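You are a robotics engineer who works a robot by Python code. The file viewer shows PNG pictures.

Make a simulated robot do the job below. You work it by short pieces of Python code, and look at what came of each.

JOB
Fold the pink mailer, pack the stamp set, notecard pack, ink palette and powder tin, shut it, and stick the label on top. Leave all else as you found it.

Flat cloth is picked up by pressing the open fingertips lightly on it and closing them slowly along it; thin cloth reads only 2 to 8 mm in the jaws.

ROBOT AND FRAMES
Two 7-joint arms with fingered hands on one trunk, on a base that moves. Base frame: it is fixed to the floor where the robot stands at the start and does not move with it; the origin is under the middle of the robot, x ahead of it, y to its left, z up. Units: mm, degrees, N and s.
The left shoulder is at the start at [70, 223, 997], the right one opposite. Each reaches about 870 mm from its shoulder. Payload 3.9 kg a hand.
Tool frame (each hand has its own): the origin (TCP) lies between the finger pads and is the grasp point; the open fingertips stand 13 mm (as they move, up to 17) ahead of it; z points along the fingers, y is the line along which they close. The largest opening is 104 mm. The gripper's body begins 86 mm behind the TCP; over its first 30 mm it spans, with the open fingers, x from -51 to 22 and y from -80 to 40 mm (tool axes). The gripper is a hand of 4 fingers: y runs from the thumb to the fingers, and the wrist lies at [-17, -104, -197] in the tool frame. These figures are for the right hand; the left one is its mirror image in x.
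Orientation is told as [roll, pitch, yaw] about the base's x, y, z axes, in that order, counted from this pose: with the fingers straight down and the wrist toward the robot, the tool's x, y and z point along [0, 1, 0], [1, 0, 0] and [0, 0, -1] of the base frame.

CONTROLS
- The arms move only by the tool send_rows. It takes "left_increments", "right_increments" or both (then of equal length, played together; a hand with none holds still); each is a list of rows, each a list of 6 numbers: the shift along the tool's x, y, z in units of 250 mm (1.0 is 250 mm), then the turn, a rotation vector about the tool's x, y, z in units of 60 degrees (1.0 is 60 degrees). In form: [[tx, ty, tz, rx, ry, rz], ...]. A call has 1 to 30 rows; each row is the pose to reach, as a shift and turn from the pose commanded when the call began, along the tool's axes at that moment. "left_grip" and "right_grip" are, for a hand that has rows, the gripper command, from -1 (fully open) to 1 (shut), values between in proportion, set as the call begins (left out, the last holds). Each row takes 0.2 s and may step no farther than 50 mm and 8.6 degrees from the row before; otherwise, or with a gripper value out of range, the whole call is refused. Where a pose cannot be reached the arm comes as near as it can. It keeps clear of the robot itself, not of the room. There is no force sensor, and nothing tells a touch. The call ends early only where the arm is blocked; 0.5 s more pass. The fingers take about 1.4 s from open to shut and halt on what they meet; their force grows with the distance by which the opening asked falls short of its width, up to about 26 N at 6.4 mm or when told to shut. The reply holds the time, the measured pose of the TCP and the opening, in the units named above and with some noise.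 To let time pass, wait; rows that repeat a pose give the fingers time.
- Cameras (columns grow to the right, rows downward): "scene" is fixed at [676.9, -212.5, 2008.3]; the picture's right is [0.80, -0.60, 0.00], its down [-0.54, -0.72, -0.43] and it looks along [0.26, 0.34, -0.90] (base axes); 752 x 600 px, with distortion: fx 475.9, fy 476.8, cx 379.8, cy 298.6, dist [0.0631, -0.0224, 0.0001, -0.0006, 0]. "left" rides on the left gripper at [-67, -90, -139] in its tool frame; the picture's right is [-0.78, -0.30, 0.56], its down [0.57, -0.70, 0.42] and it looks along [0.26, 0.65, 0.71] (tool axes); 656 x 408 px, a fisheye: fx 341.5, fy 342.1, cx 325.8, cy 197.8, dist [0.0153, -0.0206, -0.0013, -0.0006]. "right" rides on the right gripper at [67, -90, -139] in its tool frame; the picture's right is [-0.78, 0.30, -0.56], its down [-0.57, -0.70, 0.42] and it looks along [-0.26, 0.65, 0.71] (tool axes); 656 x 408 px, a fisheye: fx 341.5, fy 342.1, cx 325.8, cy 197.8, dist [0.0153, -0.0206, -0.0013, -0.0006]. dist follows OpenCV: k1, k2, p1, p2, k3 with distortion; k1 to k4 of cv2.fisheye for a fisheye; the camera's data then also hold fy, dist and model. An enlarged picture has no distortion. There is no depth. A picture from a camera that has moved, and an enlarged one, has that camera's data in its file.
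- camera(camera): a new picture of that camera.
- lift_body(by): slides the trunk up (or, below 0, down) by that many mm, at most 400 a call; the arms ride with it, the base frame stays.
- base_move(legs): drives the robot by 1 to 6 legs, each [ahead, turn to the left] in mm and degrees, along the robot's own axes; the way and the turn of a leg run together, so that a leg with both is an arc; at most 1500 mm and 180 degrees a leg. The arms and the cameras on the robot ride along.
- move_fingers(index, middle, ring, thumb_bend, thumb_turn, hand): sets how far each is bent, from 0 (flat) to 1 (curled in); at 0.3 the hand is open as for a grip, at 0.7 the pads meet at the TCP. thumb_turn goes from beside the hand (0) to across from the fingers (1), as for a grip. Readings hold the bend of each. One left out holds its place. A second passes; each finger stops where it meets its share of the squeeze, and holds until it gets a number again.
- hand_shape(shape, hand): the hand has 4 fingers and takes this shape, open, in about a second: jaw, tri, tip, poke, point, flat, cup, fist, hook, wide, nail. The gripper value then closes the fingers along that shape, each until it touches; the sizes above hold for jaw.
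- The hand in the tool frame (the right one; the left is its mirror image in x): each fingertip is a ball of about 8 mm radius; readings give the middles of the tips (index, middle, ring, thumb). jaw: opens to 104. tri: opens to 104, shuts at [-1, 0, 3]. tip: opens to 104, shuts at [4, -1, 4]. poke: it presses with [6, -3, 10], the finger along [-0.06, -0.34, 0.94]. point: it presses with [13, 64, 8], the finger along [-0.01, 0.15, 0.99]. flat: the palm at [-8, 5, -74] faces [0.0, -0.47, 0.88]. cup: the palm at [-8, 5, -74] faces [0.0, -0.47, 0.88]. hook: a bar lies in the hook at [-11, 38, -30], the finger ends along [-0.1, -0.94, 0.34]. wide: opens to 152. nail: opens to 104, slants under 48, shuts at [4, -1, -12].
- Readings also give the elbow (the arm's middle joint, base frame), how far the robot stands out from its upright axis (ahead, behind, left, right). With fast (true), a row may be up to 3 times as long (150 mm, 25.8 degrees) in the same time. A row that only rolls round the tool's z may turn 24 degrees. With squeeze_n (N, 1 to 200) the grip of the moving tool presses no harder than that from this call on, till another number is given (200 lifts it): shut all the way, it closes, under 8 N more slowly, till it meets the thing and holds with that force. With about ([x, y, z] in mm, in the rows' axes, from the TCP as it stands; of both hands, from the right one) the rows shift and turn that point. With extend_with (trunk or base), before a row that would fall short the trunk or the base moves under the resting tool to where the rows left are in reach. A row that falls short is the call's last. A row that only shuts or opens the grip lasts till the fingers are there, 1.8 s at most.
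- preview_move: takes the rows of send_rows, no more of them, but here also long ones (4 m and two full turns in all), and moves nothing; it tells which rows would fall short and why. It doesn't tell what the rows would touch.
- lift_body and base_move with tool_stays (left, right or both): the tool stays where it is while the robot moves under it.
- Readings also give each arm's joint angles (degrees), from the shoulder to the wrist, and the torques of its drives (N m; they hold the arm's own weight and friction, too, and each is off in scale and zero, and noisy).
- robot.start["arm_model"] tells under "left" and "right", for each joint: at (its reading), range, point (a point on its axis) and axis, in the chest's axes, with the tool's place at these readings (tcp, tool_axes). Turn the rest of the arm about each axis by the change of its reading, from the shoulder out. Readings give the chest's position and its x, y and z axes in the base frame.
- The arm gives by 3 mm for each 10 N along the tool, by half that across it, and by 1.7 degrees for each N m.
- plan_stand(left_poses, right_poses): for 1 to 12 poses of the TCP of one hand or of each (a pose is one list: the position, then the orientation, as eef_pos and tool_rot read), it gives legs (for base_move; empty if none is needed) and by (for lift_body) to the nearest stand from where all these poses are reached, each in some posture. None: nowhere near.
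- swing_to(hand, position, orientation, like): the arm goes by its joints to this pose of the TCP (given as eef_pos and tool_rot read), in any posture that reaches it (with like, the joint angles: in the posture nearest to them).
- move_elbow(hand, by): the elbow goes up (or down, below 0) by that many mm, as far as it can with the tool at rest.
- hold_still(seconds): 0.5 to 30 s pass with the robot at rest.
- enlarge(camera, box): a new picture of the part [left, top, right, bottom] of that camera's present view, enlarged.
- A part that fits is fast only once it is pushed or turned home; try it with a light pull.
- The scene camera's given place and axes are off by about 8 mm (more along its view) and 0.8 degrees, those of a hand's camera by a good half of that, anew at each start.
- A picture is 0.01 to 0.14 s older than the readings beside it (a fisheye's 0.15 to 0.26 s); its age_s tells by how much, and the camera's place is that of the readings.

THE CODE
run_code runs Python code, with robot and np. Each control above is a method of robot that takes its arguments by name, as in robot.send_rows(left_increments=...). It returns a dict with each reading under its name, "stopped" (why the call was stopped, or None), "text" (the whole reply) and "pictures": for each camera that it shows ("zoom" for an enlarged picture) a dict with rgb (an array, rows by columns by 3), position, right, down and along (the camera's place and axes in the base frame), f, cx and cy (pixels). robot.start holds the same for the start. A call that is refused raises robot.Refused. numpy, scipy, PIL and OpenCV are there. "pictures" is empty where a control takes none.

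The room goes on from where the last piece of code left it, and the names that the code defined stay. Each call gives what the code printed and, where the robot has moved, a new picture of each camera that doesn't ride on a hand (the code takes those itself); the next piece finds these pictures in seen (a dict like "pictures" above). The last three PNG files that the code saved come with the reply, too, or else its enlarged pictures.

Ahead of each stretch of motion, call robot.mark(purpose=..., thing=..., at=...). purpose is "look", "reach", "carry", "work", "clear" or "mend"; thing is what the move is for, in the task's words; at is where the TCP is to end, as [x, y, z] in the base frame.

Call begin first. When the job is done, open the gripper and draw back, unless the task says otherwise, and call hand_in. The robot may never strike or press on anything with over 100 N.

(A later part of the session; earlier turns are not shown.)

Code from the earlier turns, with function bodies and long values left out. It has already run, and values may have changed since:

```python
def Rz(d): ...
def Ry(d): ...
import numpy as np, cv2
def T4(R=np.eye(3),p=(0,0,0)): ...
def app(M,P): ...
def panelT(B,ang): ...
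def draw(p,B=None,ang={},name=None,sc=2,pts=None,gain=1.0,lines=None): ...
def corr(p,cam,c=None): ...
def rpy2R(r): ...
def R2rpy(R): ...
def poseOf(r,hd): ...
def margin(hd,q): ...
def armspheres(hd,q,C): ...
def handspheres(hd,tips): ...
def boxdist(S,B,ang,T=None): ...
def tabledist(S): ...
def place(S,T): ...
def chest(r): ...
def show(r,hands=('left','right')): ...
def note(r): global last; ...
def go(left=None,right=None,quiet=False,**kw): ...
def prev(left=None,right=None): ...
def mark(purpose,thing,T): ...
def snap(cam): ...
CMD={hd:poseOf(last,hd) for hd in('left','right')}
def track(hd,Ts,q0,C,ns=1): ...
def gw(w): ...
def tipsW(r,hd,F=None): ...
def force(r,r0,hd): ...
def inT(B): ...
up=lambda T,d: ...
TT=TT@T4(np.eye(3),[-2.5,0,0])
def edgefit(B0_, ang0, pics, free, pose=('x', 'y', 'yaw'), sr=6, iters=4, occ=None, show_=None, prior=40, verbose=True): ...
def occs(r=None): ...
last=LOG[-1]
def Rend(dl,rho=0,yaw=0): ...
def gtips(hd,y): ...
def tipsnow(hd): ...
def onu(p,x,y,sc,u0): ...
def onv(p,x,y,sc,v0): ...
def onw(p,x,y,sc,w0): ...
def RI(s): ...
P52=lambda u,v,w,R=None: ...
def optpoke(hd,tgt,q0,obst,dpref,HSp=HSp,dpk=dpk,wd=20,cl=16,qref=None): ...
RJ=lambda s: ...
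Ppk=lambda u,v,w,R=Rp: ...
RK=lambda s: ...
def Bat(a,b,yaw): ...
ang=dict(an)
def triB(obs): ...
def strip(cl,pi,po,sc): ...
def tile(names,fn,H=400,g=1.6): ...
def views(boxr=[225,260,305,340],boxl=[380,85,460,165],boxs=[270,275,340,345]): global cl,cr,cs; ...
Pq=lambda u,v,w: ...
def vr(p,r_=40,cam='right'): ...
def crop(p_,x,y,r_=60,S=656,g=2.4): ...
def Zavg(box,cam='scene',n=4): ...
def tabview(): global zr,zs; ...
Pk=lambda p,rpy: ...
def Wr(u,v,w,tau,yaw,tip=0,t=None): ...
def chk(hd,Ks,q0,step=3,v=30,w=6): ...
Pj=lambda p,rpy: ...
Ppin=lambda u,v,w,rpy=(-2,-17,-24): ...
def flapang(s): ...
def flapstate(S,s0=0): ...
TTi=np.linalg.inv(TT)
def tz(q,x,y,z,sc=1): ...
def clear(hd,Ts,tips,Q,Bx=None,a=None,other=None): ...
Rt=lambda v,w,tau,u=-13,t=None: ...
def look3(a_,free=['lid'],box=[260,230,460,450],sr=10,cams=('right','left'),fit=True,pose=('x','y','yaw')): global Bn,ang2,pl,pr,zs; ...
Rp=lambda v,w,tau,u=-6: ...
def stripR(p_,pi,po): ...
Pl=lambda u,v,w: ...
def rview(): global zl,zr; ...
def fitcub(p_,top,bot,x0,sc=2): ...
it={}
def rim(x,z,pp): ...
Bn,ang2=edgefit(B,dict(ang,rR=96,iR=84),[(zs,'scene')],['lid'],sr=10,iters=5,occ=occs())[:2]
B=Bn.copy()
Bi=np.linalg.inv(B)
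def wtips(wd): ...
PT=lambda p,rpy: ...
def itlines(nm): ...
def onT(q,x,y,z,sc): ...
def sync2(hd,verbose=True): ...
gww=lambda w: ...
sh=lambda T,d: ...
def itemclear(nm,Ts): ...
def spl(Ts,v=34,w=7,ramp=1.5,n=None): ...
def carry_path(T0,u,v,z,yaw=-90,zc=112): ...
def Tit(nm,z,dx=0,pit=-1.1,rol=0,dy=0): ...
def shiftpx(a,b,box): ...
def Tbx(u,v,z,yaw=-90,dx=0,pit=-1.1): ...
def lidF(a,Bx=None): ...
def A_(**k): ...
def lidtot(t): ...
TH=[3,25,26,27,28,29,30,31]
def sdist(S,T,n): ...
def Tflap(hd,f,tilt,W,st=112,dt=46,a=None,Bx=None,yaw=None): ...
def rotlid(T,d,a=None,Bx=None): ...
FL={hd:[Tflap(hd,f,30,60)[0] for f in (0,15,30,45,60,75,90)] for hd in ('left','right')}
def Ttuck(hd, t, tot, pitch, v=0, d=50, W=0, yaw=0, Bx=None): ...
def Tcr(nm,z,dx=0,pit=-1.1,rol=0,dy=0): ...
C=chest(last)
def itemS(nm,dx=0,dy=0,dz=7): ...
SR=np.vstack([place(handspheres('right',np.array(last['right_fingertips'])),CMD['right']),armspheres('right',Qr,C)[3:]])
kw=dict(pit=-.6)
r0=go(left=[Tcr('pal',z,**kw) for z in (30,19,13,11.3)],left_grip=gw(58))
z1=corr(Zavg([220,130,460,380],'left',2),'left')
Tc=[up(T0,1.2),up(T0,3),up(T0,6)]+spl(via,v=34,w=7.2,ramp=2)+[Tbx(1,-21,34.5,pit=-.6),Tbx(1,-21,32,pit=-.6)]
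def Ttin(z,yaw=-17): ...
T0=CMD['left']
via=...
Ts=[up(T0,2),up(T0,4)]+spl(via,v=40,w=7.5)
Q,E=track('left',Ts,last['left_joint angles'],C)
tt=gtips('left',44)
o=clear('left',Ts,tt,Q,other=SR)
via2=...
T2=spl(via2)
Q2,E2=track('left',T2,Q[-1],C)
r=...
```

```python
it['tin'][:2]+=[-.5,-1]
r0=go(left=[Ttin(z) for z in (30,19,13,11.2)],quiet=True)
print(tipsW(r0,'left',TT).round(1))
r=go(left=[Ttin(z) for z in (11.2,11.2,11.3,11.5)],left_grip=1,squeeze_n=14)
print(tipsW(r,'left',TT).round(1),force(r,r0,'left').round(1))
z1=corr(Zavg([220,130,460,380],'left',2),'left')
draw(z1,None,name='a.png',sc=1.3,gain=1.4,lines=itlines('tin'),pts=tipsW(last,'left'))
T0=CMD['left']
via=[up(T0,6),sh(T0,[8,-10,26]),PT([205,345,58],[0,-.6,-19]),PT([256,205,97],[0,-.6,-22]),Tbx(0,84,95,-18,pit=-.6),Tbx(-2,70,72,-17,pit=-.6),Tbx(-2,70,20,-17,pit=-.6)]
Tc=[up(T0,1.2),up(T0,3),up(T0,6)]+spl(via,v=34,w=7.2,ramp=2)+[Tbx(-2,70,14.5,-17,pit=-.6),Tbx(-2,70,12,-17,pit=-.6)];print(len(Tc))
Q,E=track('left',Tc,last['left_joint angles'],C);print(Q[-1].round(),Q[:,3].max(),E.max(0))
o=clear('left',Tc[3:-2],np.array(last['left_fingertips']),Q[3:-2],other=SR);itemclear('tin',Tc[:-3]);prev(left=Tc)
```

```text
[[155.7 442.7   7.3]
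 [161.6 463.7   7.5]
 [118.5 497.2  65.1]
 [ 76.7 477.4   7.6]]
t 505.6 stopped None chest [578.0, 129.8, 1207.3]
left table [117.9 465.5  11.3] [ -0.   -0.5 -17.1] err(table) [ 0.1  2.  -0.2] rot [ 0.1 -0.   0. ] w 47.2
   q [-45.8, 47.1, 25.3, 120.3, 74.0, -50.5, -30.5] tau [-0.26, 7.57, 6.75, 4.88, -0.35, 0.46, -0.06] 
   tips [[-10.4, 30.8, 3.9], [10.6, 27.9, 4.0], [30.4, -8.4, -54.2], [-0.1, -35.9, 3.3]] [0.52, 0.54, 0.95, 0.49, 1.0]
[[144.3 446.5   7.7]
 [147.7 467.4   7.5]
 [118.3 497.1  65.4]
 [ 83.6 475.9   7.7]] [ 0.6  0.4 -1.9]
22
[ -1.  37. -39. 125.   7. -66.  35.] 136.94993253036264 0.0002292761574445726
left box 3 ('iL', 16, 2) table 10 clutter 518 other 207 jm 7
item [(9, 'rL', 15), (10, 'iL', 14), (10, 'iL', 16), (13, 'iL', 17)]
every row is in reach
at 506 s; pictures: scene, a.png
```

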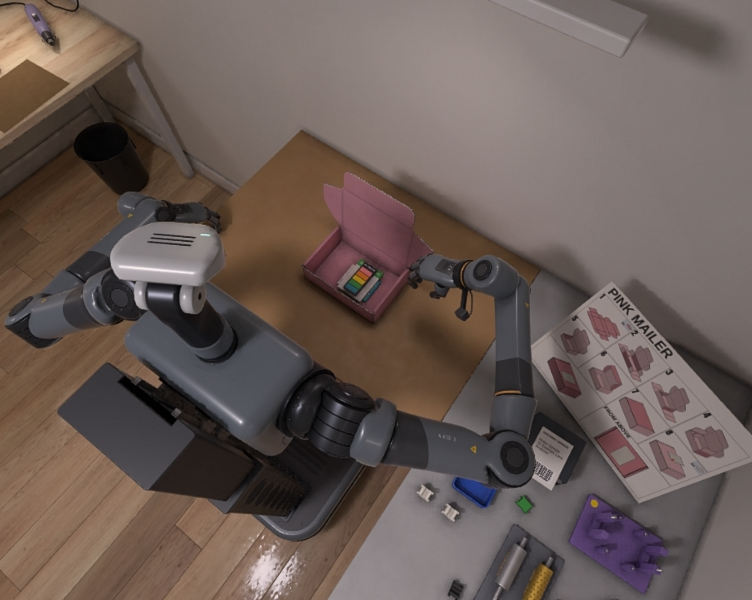

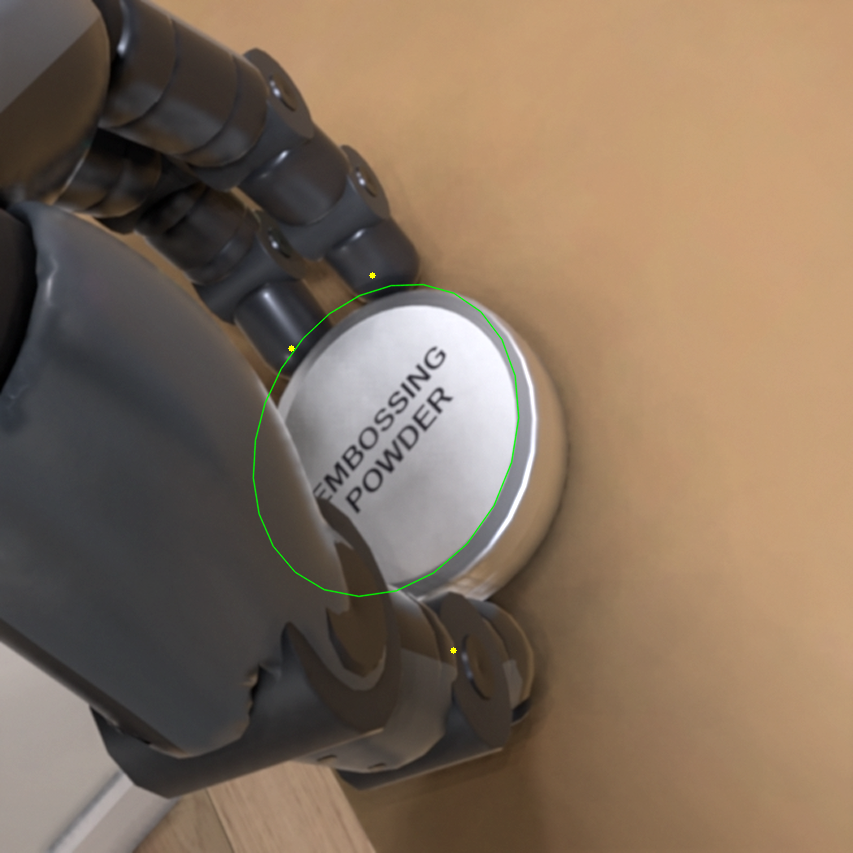

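```python
mark('carry','powder tin',Tbx(-2,67.5,12,-17))
via=[up(T0,6),sh(T0,[8,-10,26]),PT([205,345,58],[0,-.6,-19]),PT([256,205,97],[0,-.6,-22]),Tbx(0,82,96,-18,pit=-.6),Tbx(-2,67,72,-17,pit=-.6),Tbx(-2,67.5,20,-17,pit=-.6)]
Tc=[up(T0,1.2),up(T0,3),up(T0,6)]+spl(via,v=34,w=7.2,ramp=2)+[Tbx(-2,67.5,14.5,-17,pit=-.6),Tbx(-2,67.5,12,-17,pit=-.6)]
r=go(left=Tc[:5],quiet=True);print(r['left_gripper_width'],app(TTi,r['left_eef_pos']).round(1))
if r['left_gripper_width']>40:
    r=go(left=Tc[5:])
print(tipsW(r,'left',B).round(1))
zs=corr(Zavg([290,215,430,335],'scene',2),'scene');draw(zs,B,ang,name='a.png',sc=1.3,gain=1.5)
pl=corr(snap('left'),'left');draw(pl,None,name='b.png',sc=1.6,gain=1.4)
```

```text
43.0 [129.1 447.7  41.9]
t 510.8 stopped None chest [578.0, 130.0, 1207.4]
left table [253.5  88.7  16.3] [ -0.1  -0.6 -17.6] err(table) [-1.6 -1.6  2.6] rot [ 0.  -0.1  0.1] w 42.6
   q [-0.6, 37.6, -39.6, 125.9, 7.1, -66.6, 35.5] tau [5.59, 2.88, 3.99, 6.6, -0.77, 0.54, 0.02] 
   tips [[-8.4, 28.2, 4.7], [10.5, 25.1, 3.9], [29.8, -4.6, -64.6], [0.6, -34.0, 3.0]] [0.54, 0.56, 1.0, 0.53, 1.0]
[[ 20.9  49.5  10.2]
 [ 23.5  68.5  10.9]
 [  0.1  96.   79.1]
 [-35.9  76.4  11.2]]
at 511 s; pictures: scene, a.png, b.png
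```

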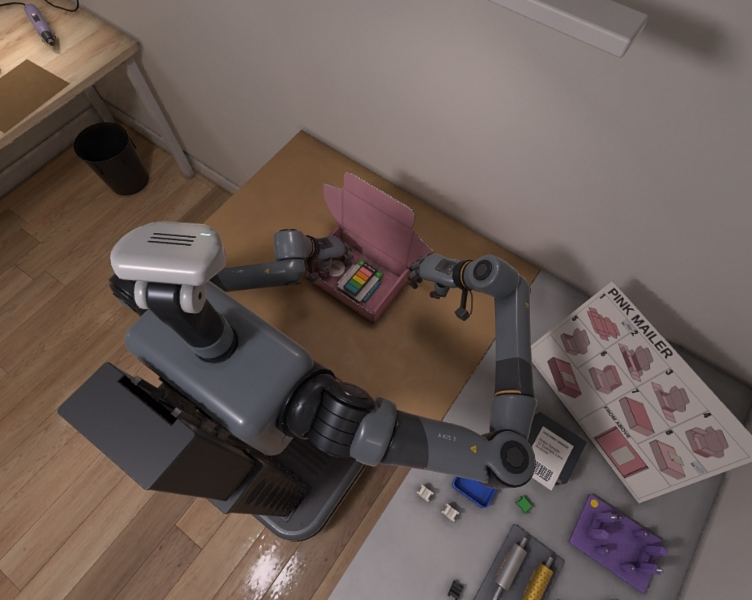

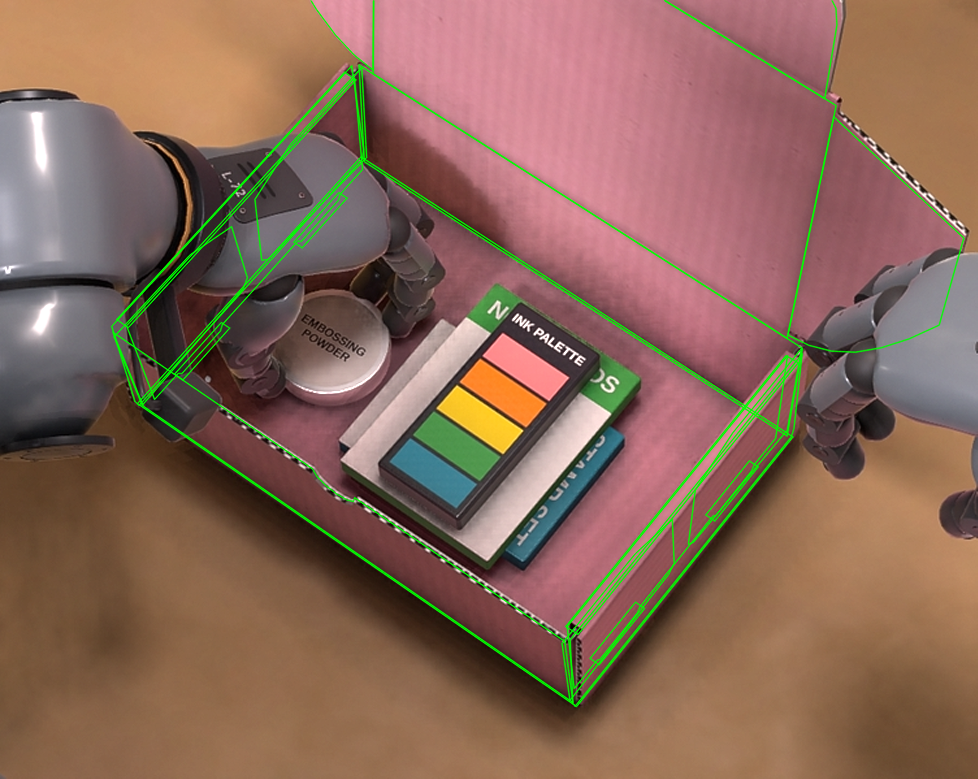

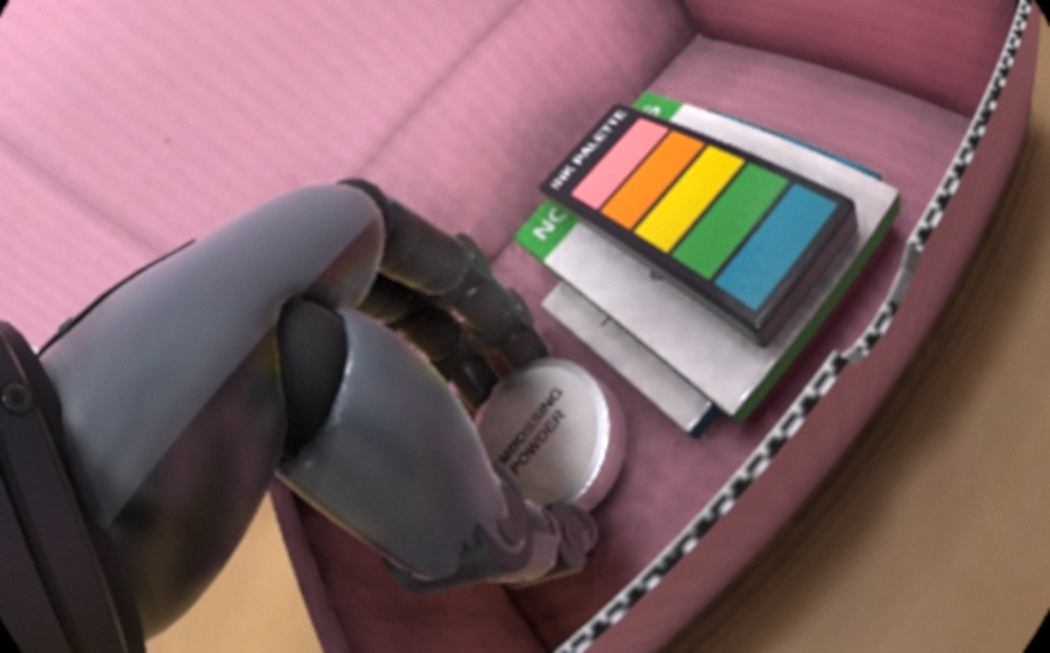

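```python
for tk in (40,52):
 for tilt,st in ((40,112),(50,112),(50,100),(60,100),(60,110)):
    o=[]
    for f in (0,20,45,70,90):
        try:
            T,y,HS,a=Tflap('left',f,tilt,60,st=st,a=A_(T=tk))
        except Exception as e: o.append('x');continue
        S=place(HS,T);D=boxdist(S,B,a);X=app(np.linalg.inv(lidF(a)),S[:,:3])
        rest=[i for i in range(len(S)) if i not in TH]
        o.append(f"f{f}: y{y:.0f} T{D['T'].min():.0f}({D['T'].argmin()}) fl{D['fL'][rest].min():.0f} th{np.array(TH)[D['fL'][TH].argmin()]} sup{D['lid'].argmin()} v{X[D['lid'].argmin(),1]:.0f} s{X[D['lid'].argmin(),2]:.0f}")
    print(tk,tilt,st,' | '.join(o))
```

```text
40 40 112 f0: y143 T-5(44) fl10 th29 sup2 v83 s86 | f20: y124 T2(45) fl19 th30 sup2 v78 s103 | f45: y102 T5(46) fl30 th30 sup2 v72 s124 | f70: y84 T2(21) fl38 th30 sup2 v63 s140 | f90: y77 T-3(21) fl49 th3 sup2 v52 s146
40 50 112 f0: y159 T7(42) fl2 th29 sup2 v97 s67 | f20: y132 T17(44) fl12 th29 sup2 v82 s92 | f45: y102 T18(46) fl28 th29 sup2 v74 s126 | f70: y78 T-1(23) fl33 th30 sup2 v69 s150 | f90: y68 T-9(23) fl43 th3 sup2 v60 s159
40 50 100 x | f20: y142 T21(43) fl5 th28 sup2 v92 s70 | f45: y108 T25(45) fl22 th29 sup2 v78 s107 | f70: y78 T7(23) fl33 th30 sup2 v69 s138 | f90: y68 T-1(23) fl41 th3 sup2 v60 s147
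40 60 100 x | f20: y156 T35(47) fl-8 th28 sup2 v105 s51 | f45: y106 T35(24) fl20 th29 sup2 v79 s109 | f70: y66 T-3(23) fl21 th30 sup2 v82 s155 | x
40 60 110 x | f20: y149 T33(42) fl-2 th29 sup2 v97 s68 | f45: y105 T24(24) fl21 th29 sup2 v78 s121 | f70: y66 T-9(23) fl25 th30 sup2 v82 s165 | x
52 40 112 f0: y143 T-8(44) fl10 th29 sup2 v83 s86 | f20: y124 T-8(45) fl19 th30 sup2 v78 s103 | f45: y102 T-8(46) fl30 th30 sup2 v72 s124 | f70: y84 T-10(19) fl38 th30 sup2 v63 s140 | f90: y77 T-11(21) fl49 th3 sup2 v52 s146
52 50 112 f0: y159 T1(43) fl2 th29 sup2 v97 s67 | f20: y132 T8(44) fl12 th29 sup2 v82 s92 | f45: y102 T5(46) fl28 th29 sup2 v74 s126 | f70: y78 T-8(21) fl33 th30 sup2 v69 s150 | f90: y68 T-8(20) fl43 th3 sup2 v60 s159
52 50 100 x | f20: y142 T14(43) fl5 th28 sup2 v92 s70 | f45: y108 T15(45) fl22 th29 sup2 v78 s107 | f70: y78 T1(21) fl33 th30 sup2 v69 s138 | f90: y68 T-8(21) fl41 th3 sup2 v60 s147
52 60 100 x | f20: y156 T27(42) fl-8 th28 sup2 v105 s51 | f45: y106 T29(46) fl20 th29 sup2 v79 s109 | f70: y66 T-8(23) fl21 th30 sup2 v82 s155 | x
52 60 110 x | f20: y149 T25(43) fl-2 th29 sup2 v97 s68 | f45: y105 T21(46) fl21 th29 sup2 v78 s121 | f70: y66 T-11(20) fl25 th30 sup2 v82 s165 | x
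at 511 s; pictures: none, as the robot has not moved
```

```python
def Tthumb(t,tot,pitch,v=0,d=48,W=104,yaw=0,Bx=None,hd='left',off=9.8):
    Bx=B if Bx is None else Bx;a=A_(lid=lidtot(tot),T=t,fL=90,fR=90);Tt=panelT(Bx,a)['T'];p=app(Tt,[304.7+d,v,-.8-off]);tips=gtips(hd,W/2+8.5)
    R=Bx[:3,:3]@Rz(yaw)@Ry(-(90-pitch))@rpy2R([0,0,0]);return T4(R,p-R@tips[3]),a,tips
def Tpin(psi,dl,W,v=-96,w=42,Bx=None):
    Bx=B if Bx is None else Bx;tips=gtips('right',W/2+8.5);R=Bx[:3,:3]@Rend(dl,0,psi);HS=handspheres('right',tips)
    T=T4(R,app(Bx,[92,v,w])-R@tips[1]);a=A_(lid=lidtot(135),fL=90,fR=90)
    for k in range(3): T=sh(T,[1.5-boxdist(place(HS[:3],T),Bx,a)['B'].min(),0,0])
    return T,tips,HS
cands=[]
for psi in (15,25,35,45,60):
  for dl in (25,40,55):
    for W in (30,60):
        T,tips,HS=Tpin(psi,dl,W);S=place(HS,T);dm=9e9
        for tot in (128,150,178):
            D=boxdist(S[3:],B,A_(lid=lidtot(tot),fL=90,fR=90,T=60));dm=min(dm,min(D[n].min() for n in D))
        o=[]
        for dac,dz in ((-85,0),(-130,0),(-130,80)):
            Cc=sh(C,[dac,0,dz]);Q,E=track('right',spl([CMD['right'],sh(T,[-30,-60,80]),T]),last['right_joint angles'],Cc);o.append((round(margin('right',Q[-1])),round(float(E[-1]))))
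        if dm>-1: print(psi,dl,W,'box',round(dm),'table',round(tabledist(S).min()),o,Q[-1].round())
```

```text
35 25 60 box 8 table 17 [(28, 0), (0, 12), (0, 42)] [  57.   15. -147.   12.   61.   72.  123.]
35 40 60 box 7 table 21 [(25, 0), (20, 0), (0, 15)] [  60.   15. -147.   11.   53.   65.  119.]
35 55 60 box 5 table 26 [(16, 0), (24, 0), (18, 0)] [ 51.  20. -48.  20. -63.  55. 131.]
45 25 60 box 9 table 17 [(0, 9), (0, 42), (0, 69)] [  58.   15. -147.    9.   55.   78.  123.]
45 40 60 box 8 table 21 [(25, 0), (0, 15), (0, 42)] [  62.   16. -147.   12.   48.   70.  117.]
45 55 60 box 6 table 26 [(29, 0), (20, 0), (0, 13)] [  68.   18. -147.   21.   43.   58.  109.]
60 25 30 box 6 table 19 [(0, 57), (0, 91), (0, 117)] [  69.   20. -147.   26.   49.   80.  115.]
60 25 60 box 9 table 17 [(0, 54), (0, 86), (0, 112)] [  61.   16. -147.   10.   48.   86.  120.]
60 40 30 box 5 table 23 [(0, 27), (0, 62), (0, 86)] [  65.   15. -147.   11.   42.   77.  114.]
60 40 60 box 8 table 21 [(0, 25), (0, 58), (0, 79)] [  63.   15. -147.    8.   41.   79.  114.]
60 55 30 box 4 table 27 [(1, 1), (0, 30), (0, 52)] [  65.   14. -147.    8.   36.   69.  109.]
60 55 60 box 6 table 26 [(13, 0), (0, 25), (0, 48)] [  72.   20. -147.   25.   38.   64.  103.]
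at 511 s; pictures: none, as the robot has not moved
```

```python
def seqL(v=-25,yw=0):
    hd='left';P={}
    S0=sh(Tbx(0,75,130,-25),[-85,0,0])
    P['app']=spl([S0,PT([215,170,230],[0,-8,-85]),sh(FL[hd][0],[-15,8,62]),FL[hd][0]]);P['fold']=FL[hd][1:]
    Tp=FL[hd][-1]@T4(np.eye(3),[0,-30,0]);P['carry']=[rotlid(Tp,d) for d in np.linspace(0,57,9)]
    Tk=Ttuck(hd,0,135,43,v=v,yaw=yw)[0];Tw=P['carry'][-1]@T4(np.eye(3),[0,0,-60])
    P['totuck']=spl([P['carry'][-1],Tw,Tk@T4(np.eye(3),[0,0,-45]),Tk])
    P['tuck']=[Ttuck(hd,t,133,max(43-t,5),v=v,yaw=yw)[0] for t in (15,30,45,60,75)]
    Th=Tthumb(45,135,88,v=v)[0]
    P['tothumb']=spl([P['tuck'][-1],P['tuck'][-1]@T4(np.eye(3),[0,10,-40]),sh(Th,[-10,0,30]),Th])
    P['thumb']=[Tthumb(t,tot,p,v=v)[0] for t,tot,p in ((65,138,86),(85,144,82),(104,152,78),(104,162,74))]
    return P
def runseq(hd,P,Cc,q):
    o=[]
    for k,Ts in P.items():
        Q,E=track(hd,Ts,q,Cc);q=Q[-1];o.append(f"{k}:m{min(margin(hd,x) for x in Q):.0f} e{E.max():.0f} dq{np.abs(np.diff(Q,axis=0)).max():.0f} {q.round().astype(int).tolist()}")
    print('  ',hd,'\n      '.join(o))
for dac,dz in ((-85,0),(-110,0),(-140,-60)):
    Cc=sh(C,[dac,0,dz]);print(dac,dz)
    runseq('left',seqL(),Cc,last['left_joint angles'])
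    hd='right';P={};P['app']=spl([sh(CMD[hd],[dac,0,0]),sh(FL[hd][0],[-15,-8,62]),FL[hd][0]]);P['fold']=FL[hd][1:]
    Tp=FL[hd][-1]@T4(np.eye(3),[0,-30,0]);P['carry']=[rotlid(Tp,d) for d in np.linspace(0,57,9)]
    Tn=Tpin(35,48,60)[0];P['pin']=spl([P['carry'][-1],P['carry'][-1]@T4(np.eye(3),[0,0,-55]),sh(Tn,[-40,-90,110]),sh(Tn,[8,-30,30]),Tn])
    runseq('right',P,Cc,last['right_joint angles'])
```

```text
-85 0
   left app:m4 e0 dq11 [54, 43, -33, 82, 87, -97, -101]
      fold:m23 e0 dq11 [32, 47, -23, 113, 71, -70, -44]
      carry:m10 e0 dq12 [-19, 46, -26, 127, 35, 1, -83]
      totuck:m0 e0 dq25 [-37, -19, -48, 125, -70, -26, 32]
      tuck:m22 e0 dq26 [-11, 19, -41, 100, -133, -57, 132]
      tothumb:m1 e0 dq37 [19, -16, -26, 113, -25, -99, 21]
      thumb:m9 e0 dq9 [-2, -4, -37, 112, -34, -68, 34]
   right app:m25 e0 dq7 [66, 38, -52, 59, -85, 85, 69]
      fold:m36 e0 dq12 [53, 50, -46, 91, -99, 54, 133]
      carry:m2 e0 dq18 [-6, 40, -28, 119, -161, 5, 116]
      pin:m5 e0 dq9 [33, 15, -2, 54, -110, 75, 153]
-110 0
   left app:m9 e0 dq11 [58, 40, -35, 73, 86, -97, -105]
      fold:m23 e0 dq11 [36, 45, -24, 106, 72, -69, -47]
      carry:m14 e0 dq12 [-14, 45, -27, 124, 36, 0, -82]
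      totuck:m1 e0 dq24 [-28, -18, -44, 122, -65, -30, 32]
      tuck:m18 e0 dq28 [-8, 17, -40, 97, -132, -55, 133]
      tothumb:m1 e0 dq37 [23, -15, -23, 108, -23, -98, 21]
      thumb:m10 e0 dq9 [2, -5, -34, 108, -32, -67, 33]
   right app:m24 e0 dq9 [70, 34, -53, 49, -85, 86, 64]
      fold:m35 e0 dq12 [56, 47, -47, 85, -97, 54, 129]
      carry:m2 e0 dq15 [-1, 41, -29, 115, -162, 5, 119]
      pin:m5 e0 dq10 [39, 17, -6, 44, -105, 72, 149]
-140 -60
   left app:m8 e0 dq10 [70, 37, -37, 60, 89, -101, -108]
      fold:m19 e0 dq12 [47, 47, -26, 100, 78, -72, -46]
      carry:m14 e0 dq11 [-8, 45, -23, 127, 32, -8, -73]
      totuck:m1 e0 dq14 [-9, -17, -41, 123, -55, -47, 26]
      tuck:m8 e0 dq50 [-4, 16, -37, 102, -126, -48, 126]
      tothumb:m1 e0 dq36 [37, -15, -16, 103, -19, -104, 21]
      thumb:m10 e0 dq9 [13, -6, -31, 108, -27, -76, 30]
   right app:m19 e0 dq11 [79, 30, -53, 35, -82, 91, 59]
      fold:m30 e0 dq13 [64, 46, -47, 78, -91, 58, 127]
      carry:m2 e0 dq17 [8, 45, -27, 119, -162, 14, 128]
      pin:m4 e0 dq11 [48, 19, -8, 40, -102, 74, 153]
at 511 s; pictures: none, as the robot has not moved
```

```python
look3(ang,free=['lid','fL','fR','T'],box=[285,155,450,335],sr=6,cams=())
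print({k:round(v,1) for k,v in ang2.items() if k in('lid','fL','fR','T')})
def foldposes(hd,a=None,Bx=None,fs=(0,8,18,30,42,54,66,78,88,95),W=60):
    o=[]
    for f in fs:
        tilt=np.interp(f,[0,45,95],[30,22,17]);st=np.interp(f,[0,95],[112,102]);dt=np.interp(f,[0,95],[46,47])
        T,y,HS,a_=Tflap(hd,f,tilt,W,st=st,dt=dt,a=a,Bx=Bx);o.append((T,y,HS,a_))
    return o
for T,y,HS,a in foldposes('left'):
    S=place(HS,T);D=boxdist(S,B,a);X=app(np.linalg.inv(lidF(a)),S[:,:3]);rest=[i for i in range(len(S)) if i not in TH]
    print(f"f{a['fL']}: y{y:.0f} T{D['T'].min():.0f}({D['T'].argmin()}) fl{D['fL'][rest].min():.0f} th{np.array(TH)[D['fL'][TH].argmin()]} sup{D['lid'].argmin()} v{X[D['lid'].argmin(),1]:.0f} s{X[D['lid'].argmin(),2]:.0f} vmin{(X[:,1]-S[:,3]).min():.0f} thumb",X[3].round(),'tcp',app(Bi,T[:3,3]).round())
```

```text
[63] med 0.22 {'x': (0.6, 2.6), 'y': (-1.6, 1.6), 'yaw': (0.2, 0.7), 'lid': (-2.5, 0.9), 'fL': (0.1, 2.1), 'fR': (0.0, 40.0), 'T': (0.9, 2.6)}
(array([257.2,  21.2,   1.7]), array([ 0. ,  0. , -0.4]))
{'lid': np.float64(-2.5), 'T': np.float64(0.9), 'fR': np.float64(0.0), 'fL': np.float64(0.1)}
f0: y135 T7(44) fl17 th30 sup2 v78 s98 vmin58 thumb [ 20. 156. 112.] tcp [ 91. 128. 171.]
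f8: y129 T9(44) fl20 th30 sup2 v77 s102 vmin56 thumb [ 12. 158. 111.] tcp [ 86. 128. 173.]
f18: y121 T12(44) fl24 th30 sup2 v76 s106 vmin54 thumb [  3. 159. 110.] tcp [ 80. 126. 175.]
f30: y112 T14(45) fl28 th30 sup2 v74 s111 vmin51 thumb [ -9. 158. 109.] tcp [ 73. 122. 178.]
f42: y104 T15(22) fl31 th30 sup2 v71 s114 vmin45 thumb [-20. 154. 108.] tcp [ 67. 116. 180.]
f54: y97 T12(22) fl35 th30 sup2 v66 s117 vmin38 thumb [-30. 147. 106.] tcp [ 62. 109. 181.]
f66: y91 T9(22) fl41 th30 sup2 v61 s118 vmin30 thumb [-38. 139. 105.] tcp [ 58. 100. 182.]
f78: y87 T8(22) fl48 th3 sup2 v54 s118 vmin21 thumb [-44. 129. 104.] tcp [ 55.  90. 182.]
f88: y85 T7(22) fl52 th3 sup2 v47 s117 vmin14 thumb [-47. 121. 103.] tcp [ 53.  82. 182.]
f95: y84 T7(22) fl52 th3 sup2 v42 s116 vmin8 thumb [-48. 115. 102.] tcp [ 53.  77. 181.]
at 511 s; pictures: a.png
```

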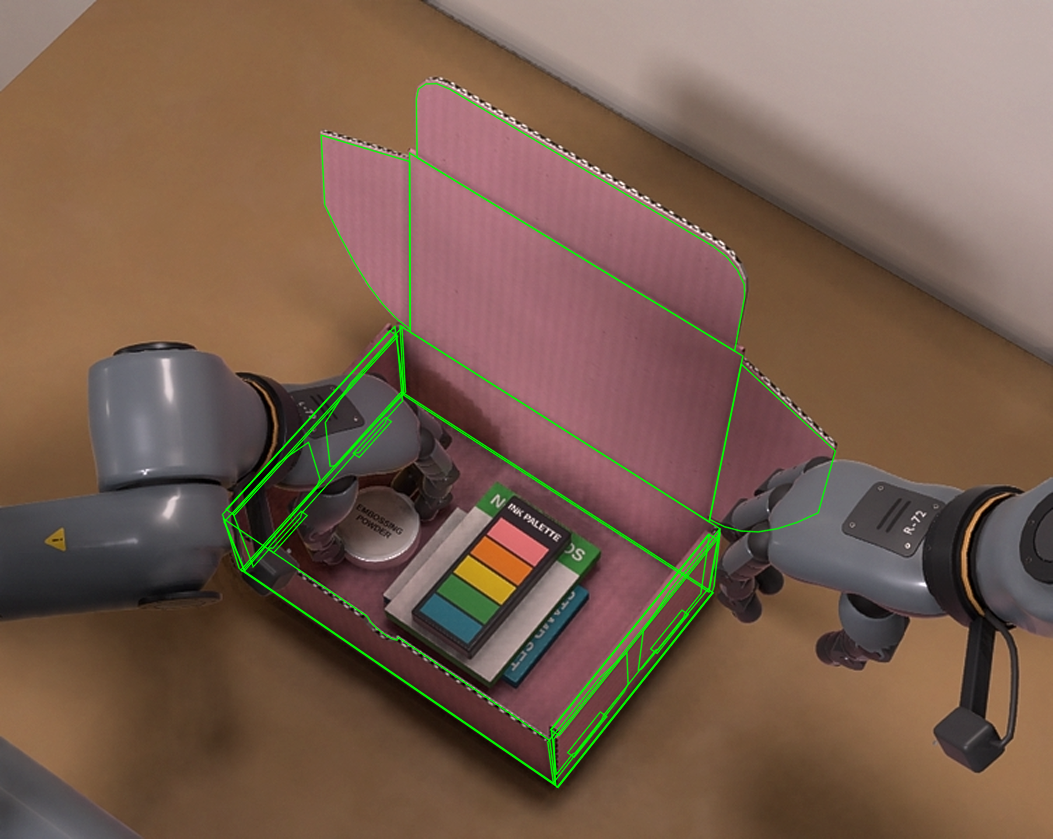

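```python
ang['lid']=-2.8;ang['T']=2
def approach(hd,a=None,Bx=None,W=54,op=7):
    sg=1 if hd=='left' else -1;T,y,HS,a_=foldposes(hd,a,Bx,fs=(0,),W=W)[0];L=lidF(a_,Bx);m=app(np.linalg.inv(L)@T,(HS[2,:3]+HS[3,:3])/2)
    return L@T4(np.eye(3),m)@T4(Rz(-sg*op),[0,0,0])@T4(np.eye(3),-m)@np.linalg.inv(L)@T
tz=lambda T,z,y=0,x=0:T@T4(np.eye(3),[x,y,z])
AP={hd:approach(hd) for hd in('left','right')};HV={hd:tz(AP[hd],-62) for hd in AP}
for hd in AP:
    for z in (0,-20,-40,-62):
        for W in (54,104):
            D=boxdist(place(handspheres(hd,gtips(hd,W/2+8.5)),tz(AP[hd],z)),B,ang);print(hd,z,W,sorted((round(D[n].min()),n,int(D[n].argmin())) for n in D)[:3])
print(app(Bi,HV['left'][:3,3]),R2rpy(TT[:3,:3].T@HV['left'][:3,:3]))
T0=CMD['left']
mid=T4(B[:3,:3]@Ry(-12)@rpy2R([0,0,-85]),app(Bi@B@B,[8,100,175]))
via=[up(T0,4),Tbx(-2,68,80,-19),Tbx(0,76,122,-42),mid,HV['left']]
TL=[up(T0,1.5),up(T0,3)]+spl(via,v=36,w=7.6);n=len(TL)
TR=[CMD['right']]*(n-12)+spl([CMD['right'],sh(HV['right'],[-22,-25,0]),HV['right']],n=12);print(n,len(TR))
QL,E=track('left',TL,last['left_joint angles'],C);print(QL[-1].round(),E.max(0));QR,E=track('right',TR,last['right_joint angles'],C);print(QR[-1].round(),E.max(0))
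tt=gtips('left',40);tt[2]=[30,-7,-54]
SRs=[np.vstack([place(handspheres('right',gtips('right',35)),T),armspheres('right',q,C)[3:]]) for T,q in zip(TR,QR)]
clear('left',TL[2:],tt,QL[2:],other=SRs[2:]);clear('right',TR,gtips('right',35),QR);prev(left=TL,right=TR)
```

```text
left 0 54 [(4, 'fL', 29), (4, 'lid', 2), (11, 'T', 44)]
left 0 104 [(11, 'T', 44), (11, 'fL', 29), (21, 'lid', 2)]
left -20 54 [(2, 'fL', 31), (14, 'lid', 2), (22, 'T', 44)]
left -20 104 [(19, 'fL', 30), (22, 'T', 44), (31, 'lid', 2)]
left -40 54 [(6, 'fL', 3), (24, 'lid', 2), (30, 'T', 2)]
left -40 104 [(27, 'fL', 3), (36, 'T', 45), (41, 'lid', 2)]
left -62 54 [(25, 'fL', 3), (35, 'T', 2), (35, 'lid', 2)]
left -62 104 [(40, 'fL', 3), (52, 'T', 29), (52, 'lid', 2)]
right 0 54 [(4, 'fR', 29), (4, 'lid', 2), (11, 'T', 44)]
right 0 104 [(11, 'T', 44), (11, 'fR', 29), (21, 'lid', 2)]
right -20 54 [(2, 'fR', 31), (14, 'lid', 2), (22, 'T', 44)]
right -20 104 [(19, 'fR', 30), (22, 'T', 44), (31, 'lid', 2)]
right -40 54 [(6, 'fR', 3), (24, 'lid', 2), (30, 'T', 2)]
right -40 104 [(27, 'fR', 3), (36, 'T', 45), (41, 'lid', 2)]
right -62 54 [(25, 'fR', 3), (35, 'T', 2), (35, 'lid', 2)]
right -62 104 [(40, 'fR', 3), (52, 'T', 29), (52, 'lid', 2)]
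[ 67.7 136.5 228.5] [  16.7   16.4 -142.7]
23 23
[  44.   57.  -24.  111.  100. -102.  -95.] 0.00030031033250640514
[ 60.  51. -45.  89. -81.  91.  77.] 7.142200463956464e-06
left box 7 ('iL', 0, 24) table 18 clutter 518 other 158 jm 7
right box 25 ('fR', 22, 3) table 176 clutter 249 other 999 jm 24
every row is in reach
at 511 s; pictures: scene
```

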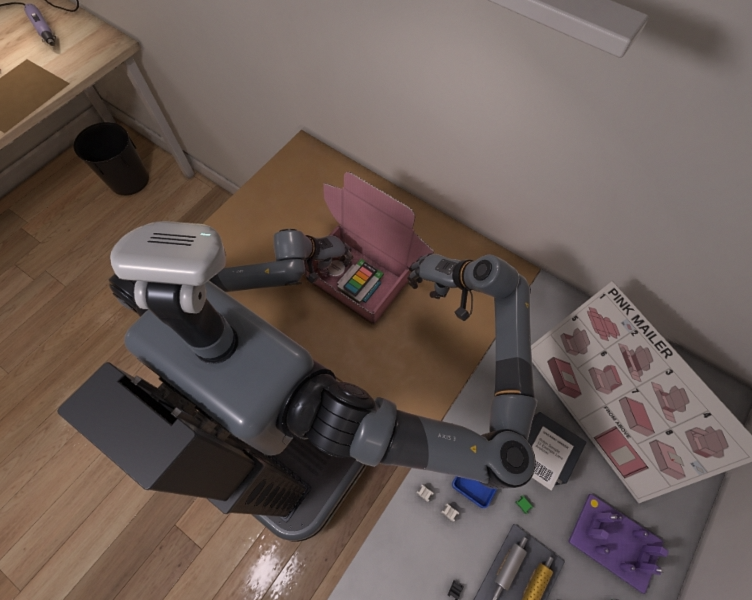

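```python
mark('reach','pink mailer lid flaps',AP['left'])
r=go(left=TL,right=TR,left_grip=gw(63),right_grip=gw(54),squeeze_n=200)
look3(ang,free=['lid','fL','fR','T'],box=[285,155,450,335],sr=6,cams=())
```

```text
t 516.0 stopped None chest [578.3, 130.1, 1206.8]
left table [326.  158.4 229.9] [  16.6   16.2 -143. ] err(table) [ 0.5 -0.2 -0.3] rot [-0.3 -0.   0.3] w 62.4
   q [44.9, 58.2, -25.4, 110.6, 101.1, -101.1, -94.7] tau [13.67, 6.38, 8.26, 3.08, -0.41, 0.28, 0.16] 
   tips [[-10.2, 38.0, 4.1], [10.9, 39.3, 4.0], [30.1, -7.7, -54.0], [0.2, -41.1, 3.5]] [0.46, 0.46, 0.95, 0.46, 0.99]
right table [ 323.2 -113.3  228.8] [-16.6  16.4 141.8] err(table) [ 0.2  1.  -1.4] rot [-0.1  0.1 -0.1] w 53.2
   q [59.7, 51.4, -45.3, 89.4, -81.1, 90.9, 77.2] tau [19.64, 7.57, 13.28, 1.97, 1.42, -0.25, -0.05] 
   tips [[9.4, 35.4, 3.6], [-11.7, 34.9, 4.2], [-32.6, 35.0, 1.6], [-0.2, -35.8, 2.4]] [0.49, 0.49, 0.49, 0.5, 1.0]
[92] med 0.22 {'x': (-6.8, 3.8), 'y': (0.2, 0.5), 'yaw': (0.3, 0.5), 'lid': (-8.8, 2.0), 'fL': (-13.4, 9.5), 'fR': (0.0, 40.0), 'T': (13.8, 4.5)}
(array([249.7,  23. ,   1.7]), array([ 0. ,  0. , -0.2]))
at 516 s; pictures: scene, a.png
```

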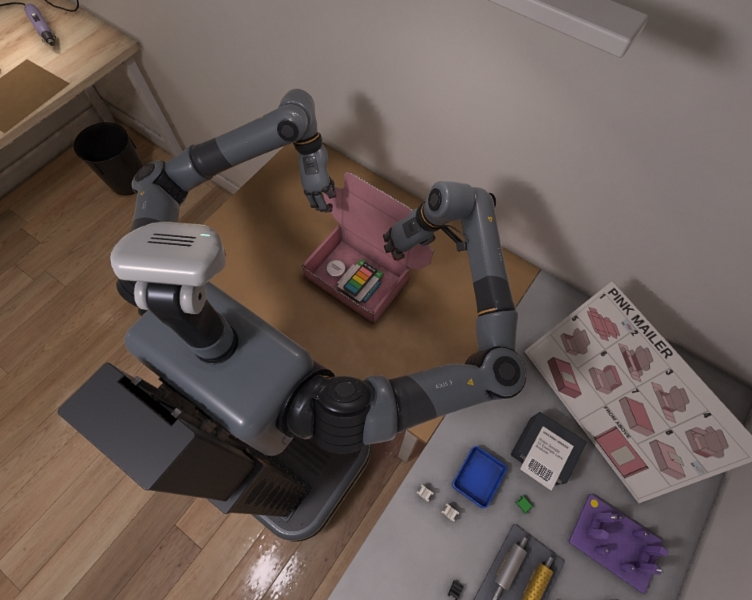

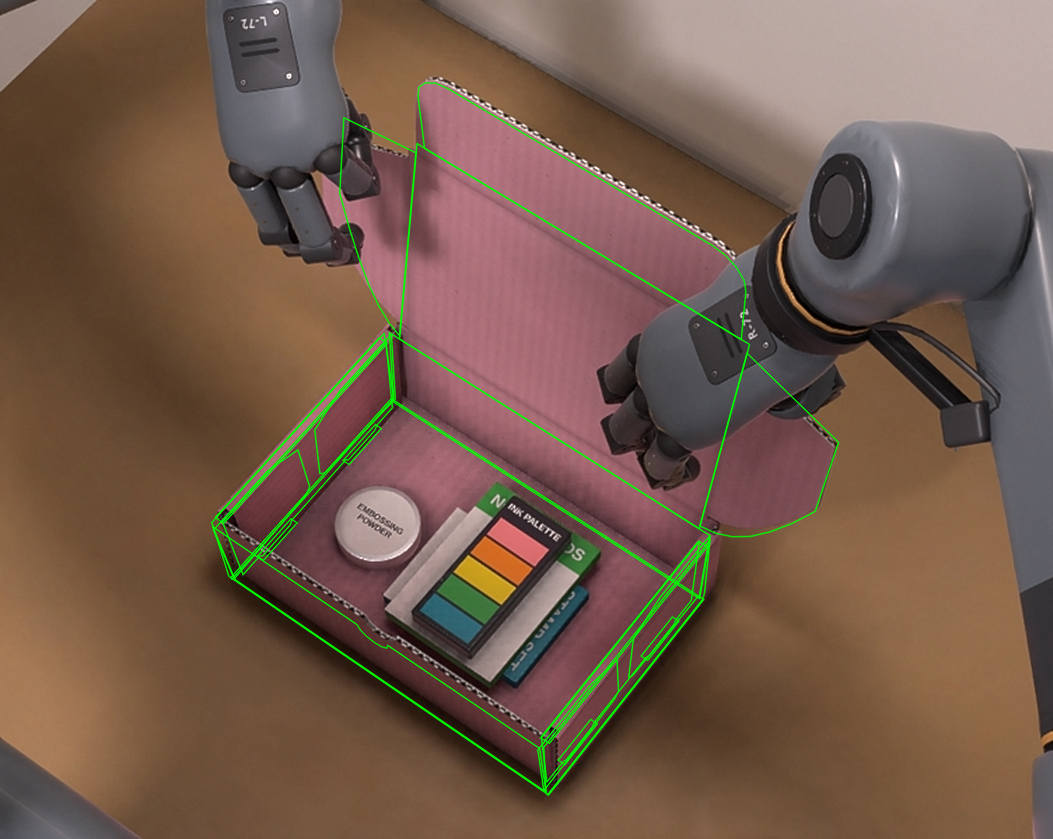

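```python
r=note(robot.hand_shape(shape='jaw',hand='left'))
r=note(robot.base_move(legs=[[-90,0]],tool_stays='both'));print(r['stopped']);C=chest(last)
print(app(TTi,C[:3,3]).round(1),last['robot x, y, heading'])
CMD['left']=poseOf(r,'left');CMD['right']=poseOf(r,'right')
CMD['left']=sync2('left');CMD['right']=sync2('right');show(r)
look3(ang,box=[285,155,450,335],fit=False)
```

```text
None
[-287.7  -33.6  407.7] [494.1, 103.2, 17.3]
left 9 cmd vs old [-0.7 -0.3  0.7] [0.1 0.  0. ] vs meas [-0.7 -0.3  0.7] [0.1 0.  0. ] res 0.59 
 tips [[-11.9, 58.0, 3.1], [11.0, 59.0, 3.9], [35.0, 59.9, 0.0], [0.1, -59.9, 1.1]]
right 9 cmd vs old [-1.2  0.7 -0.2] [-0.1 -0.  -0. ] vs meas [-1.2  0.7 -0.2] [-0.1 -0.  -0. ] res 0.57 
 tips [[10.0, 35.1, 3.9], [-10.9, 35.0, 4.0], [-33.0, 35.1, 0.8], [0.1, -36.0, 3.1]]
t 520.0 stopped None chest [495.8, 104.7, 1207.7]
left table [329.2 158.4 229.4] [  16.6   16.2 -142.9] err(table) [ 0.7  0.3 -0.7] rot [-0.1 -0.  -0. ] w 96.7
   q [58.0, 47.7, -32.2, 85.6, 95.0, -104.0, -105.3] tau [17.14, 6.87, 7.73, 3.92, -0.25, 0.21, 0.1] 
   tips [[-11.9, 57.8, 3.8], [11.2, 59.2, 4.2], [34.5, 60.0, -0.1], [-0.1, -60.2, 1.2]] [0.31, 0.3, 0.3, 0.35, 0.98]
right table [ 327.5 -114.3  230. ] [-16.8  16.6 141.6] err(table) [ 1.2 -0.7  0.2] rot [0.1 0.  0. ] w 53.2
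   q [69.0, 41.4, -49.0, 63.4, -82.6, 93.4, 64.2] tau [22.95, 7.89, 11.93, 1.98, 1.38, -0.17, 0.05] 
   tips [[9.4, 35.4, 3.6], [-11.7, 34.9, 4.2], [-32.6, 35.0, 1.6], [-0.2, -35.8, 2.4]] [0.49, 0.49, 0.49, 0.5, 1.0]
at 532 s; pictures: scene, a.png, b.png, c.png
```

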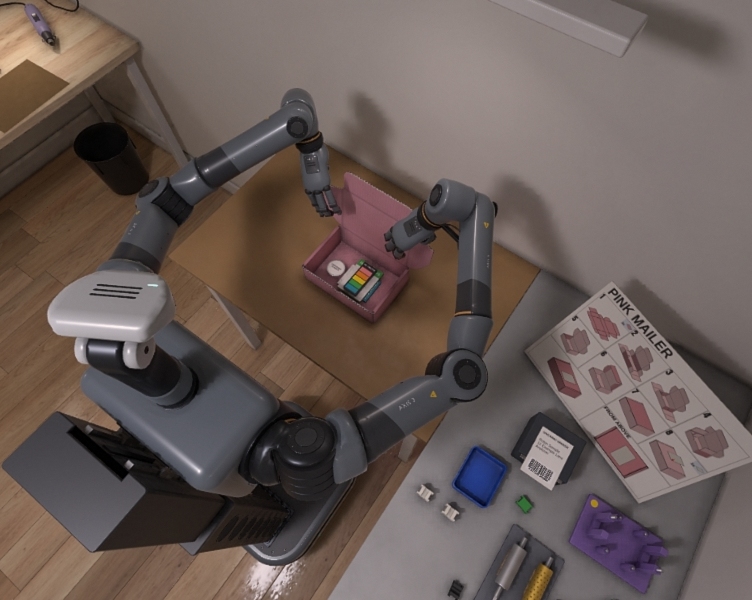

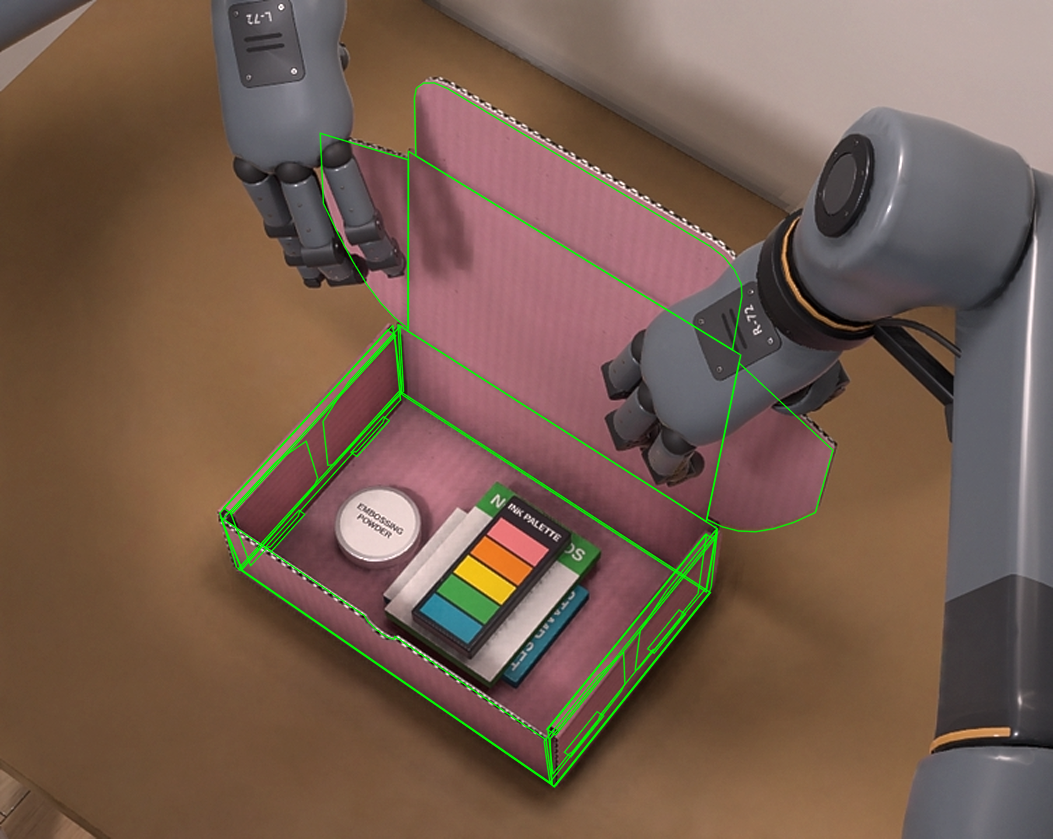

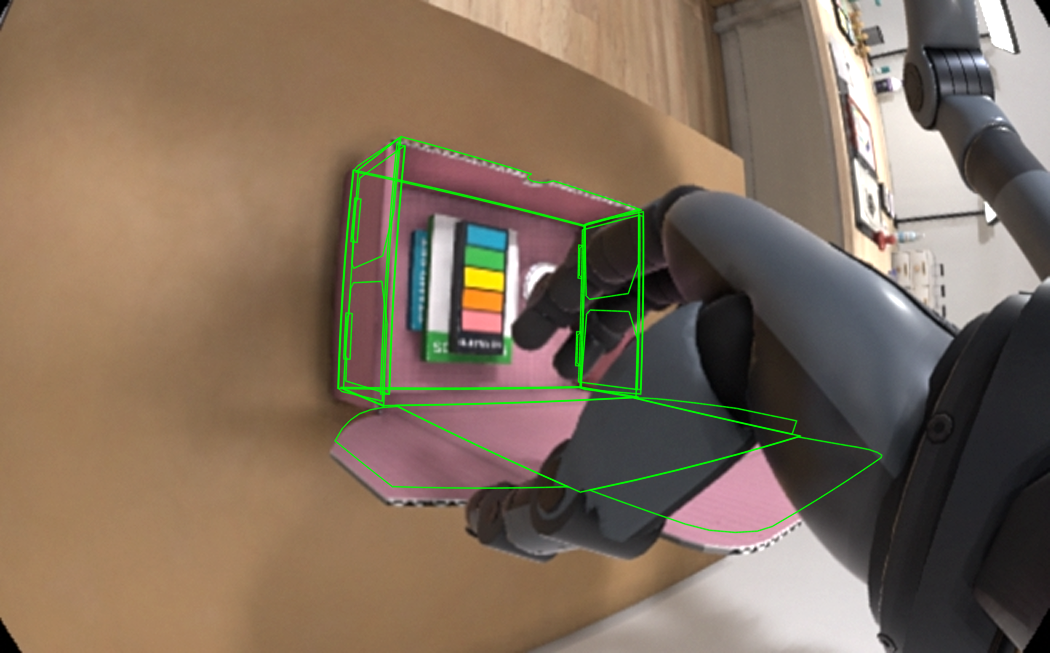

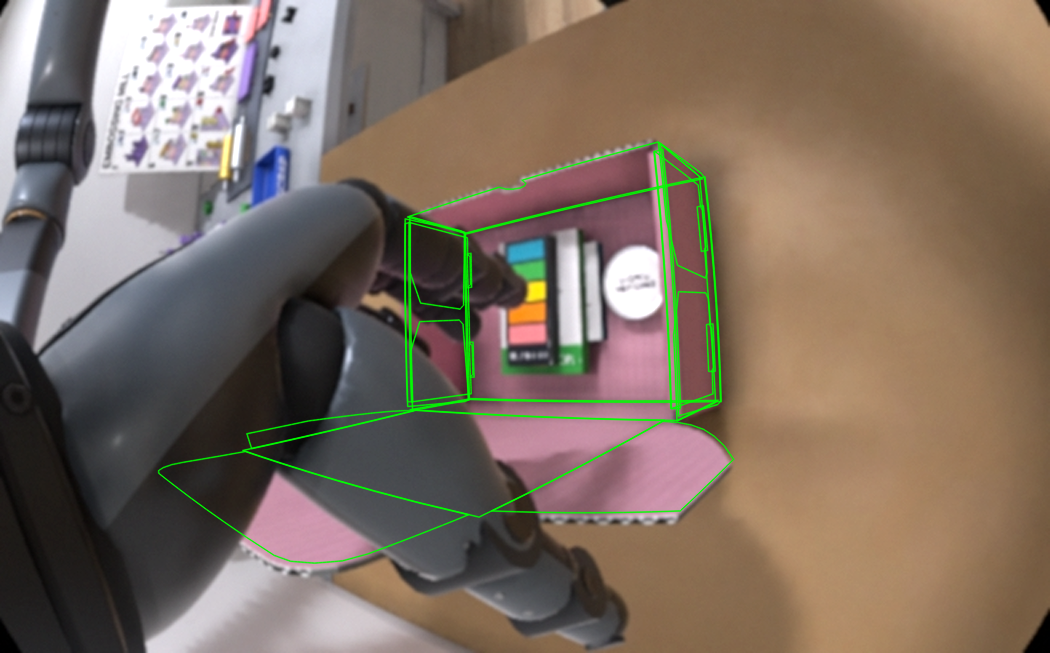

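```python
zr=Zavg([190,70,530,370],'right',3);zl=Zavg([130,70,470,370],'left',3);zs=Zavg([285,155,450,335],'scene',3)
oc=occs()
for pics in ([(zs,'scene')],[(zl,'left')],[(zr,'right')],[(zl,'left'),(zr,'right')],[(zs,'scene'),(zl,'left'),(zr,'right')]):
    Bn,ang2=edgefit(B,ang,pics,['lid','T'],sr=7,iters=5,occ=oc);print([c for _,c in pics],inT(Bn))
draw(corr(zr,'right'),Bn,ang2,name='b.png',sc=1.9,gain=1.3,pts=tipsW(last,'right'));draw(corr(zl,'left'),Bn,ang2,name='c.png',sc=1.9,gain=1.3,pts=tipsW(last,'left'))
draw(corr(zs,'scene'),Bn,ang2,name='a.png',sc=1.6,gain=1.3,pts=np.vstack([tipsW(last,'left'),tipsW(last,'right')]))
```

```text
[100] med 0.17 {'x': (1.3, 1.6), 'y': (0.3, 0.5), 'yaw': (0.4, 0.4), 'lid': (-6.0, 1.3), 'T': (12.7, 3.8)}
['scene'] (array([257.9,  23. ,   1.7]), array([ 0. ,  0. , -0.1]))
[50] med 0.13 {'x': (3.2, 0.8), 'y': (-1.6, 1.4), 'yaw': (0.6, 0.6), 'lid': (-2.5, 0.9), 'T': (2.0, 40.0)}
['left'] (array([259.8,  21.1,   1.7]), array([0. , 0. , 0.1]))
[123] med 0.45 {'x': (5.7, 0.7), 'y': (0.2, 0.5), 'yaw': (0.2, 0.5), 'lid': (-2.0, 0.8), 'T': (2.0, 40.0)}
['right'] (array([262.3,  22.9,   1.7]), array([ 0. ,  0. , -0.4]))
[49, 128] med 0.78 {'x': (4.4, 0.5), 'y': (-0.3, 0.5), 'yaw': (0.7, 0.2), 'lid': (-1.8, 0.5), 'T': (2.0, 40.0)}
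['left', 'right'] (array([260.9,  22.4,   1.7]), array([0. , 0. , 0.2]))
[97, 48, 130] med 0.56 {'x': (4.5, 0.5), 'y': (0.1, 0.3), 'yaw': (0.7, 0.2), 'lid': (-1.6, 0.5), 'T': (1.7, 1.6)}
['scene', 'left', 'right'] (array([261.1,  22.8,   1.7]), array([0. , 0. , 0.2]))
at 539 s; pictures: b.png, c.png, a.png
```

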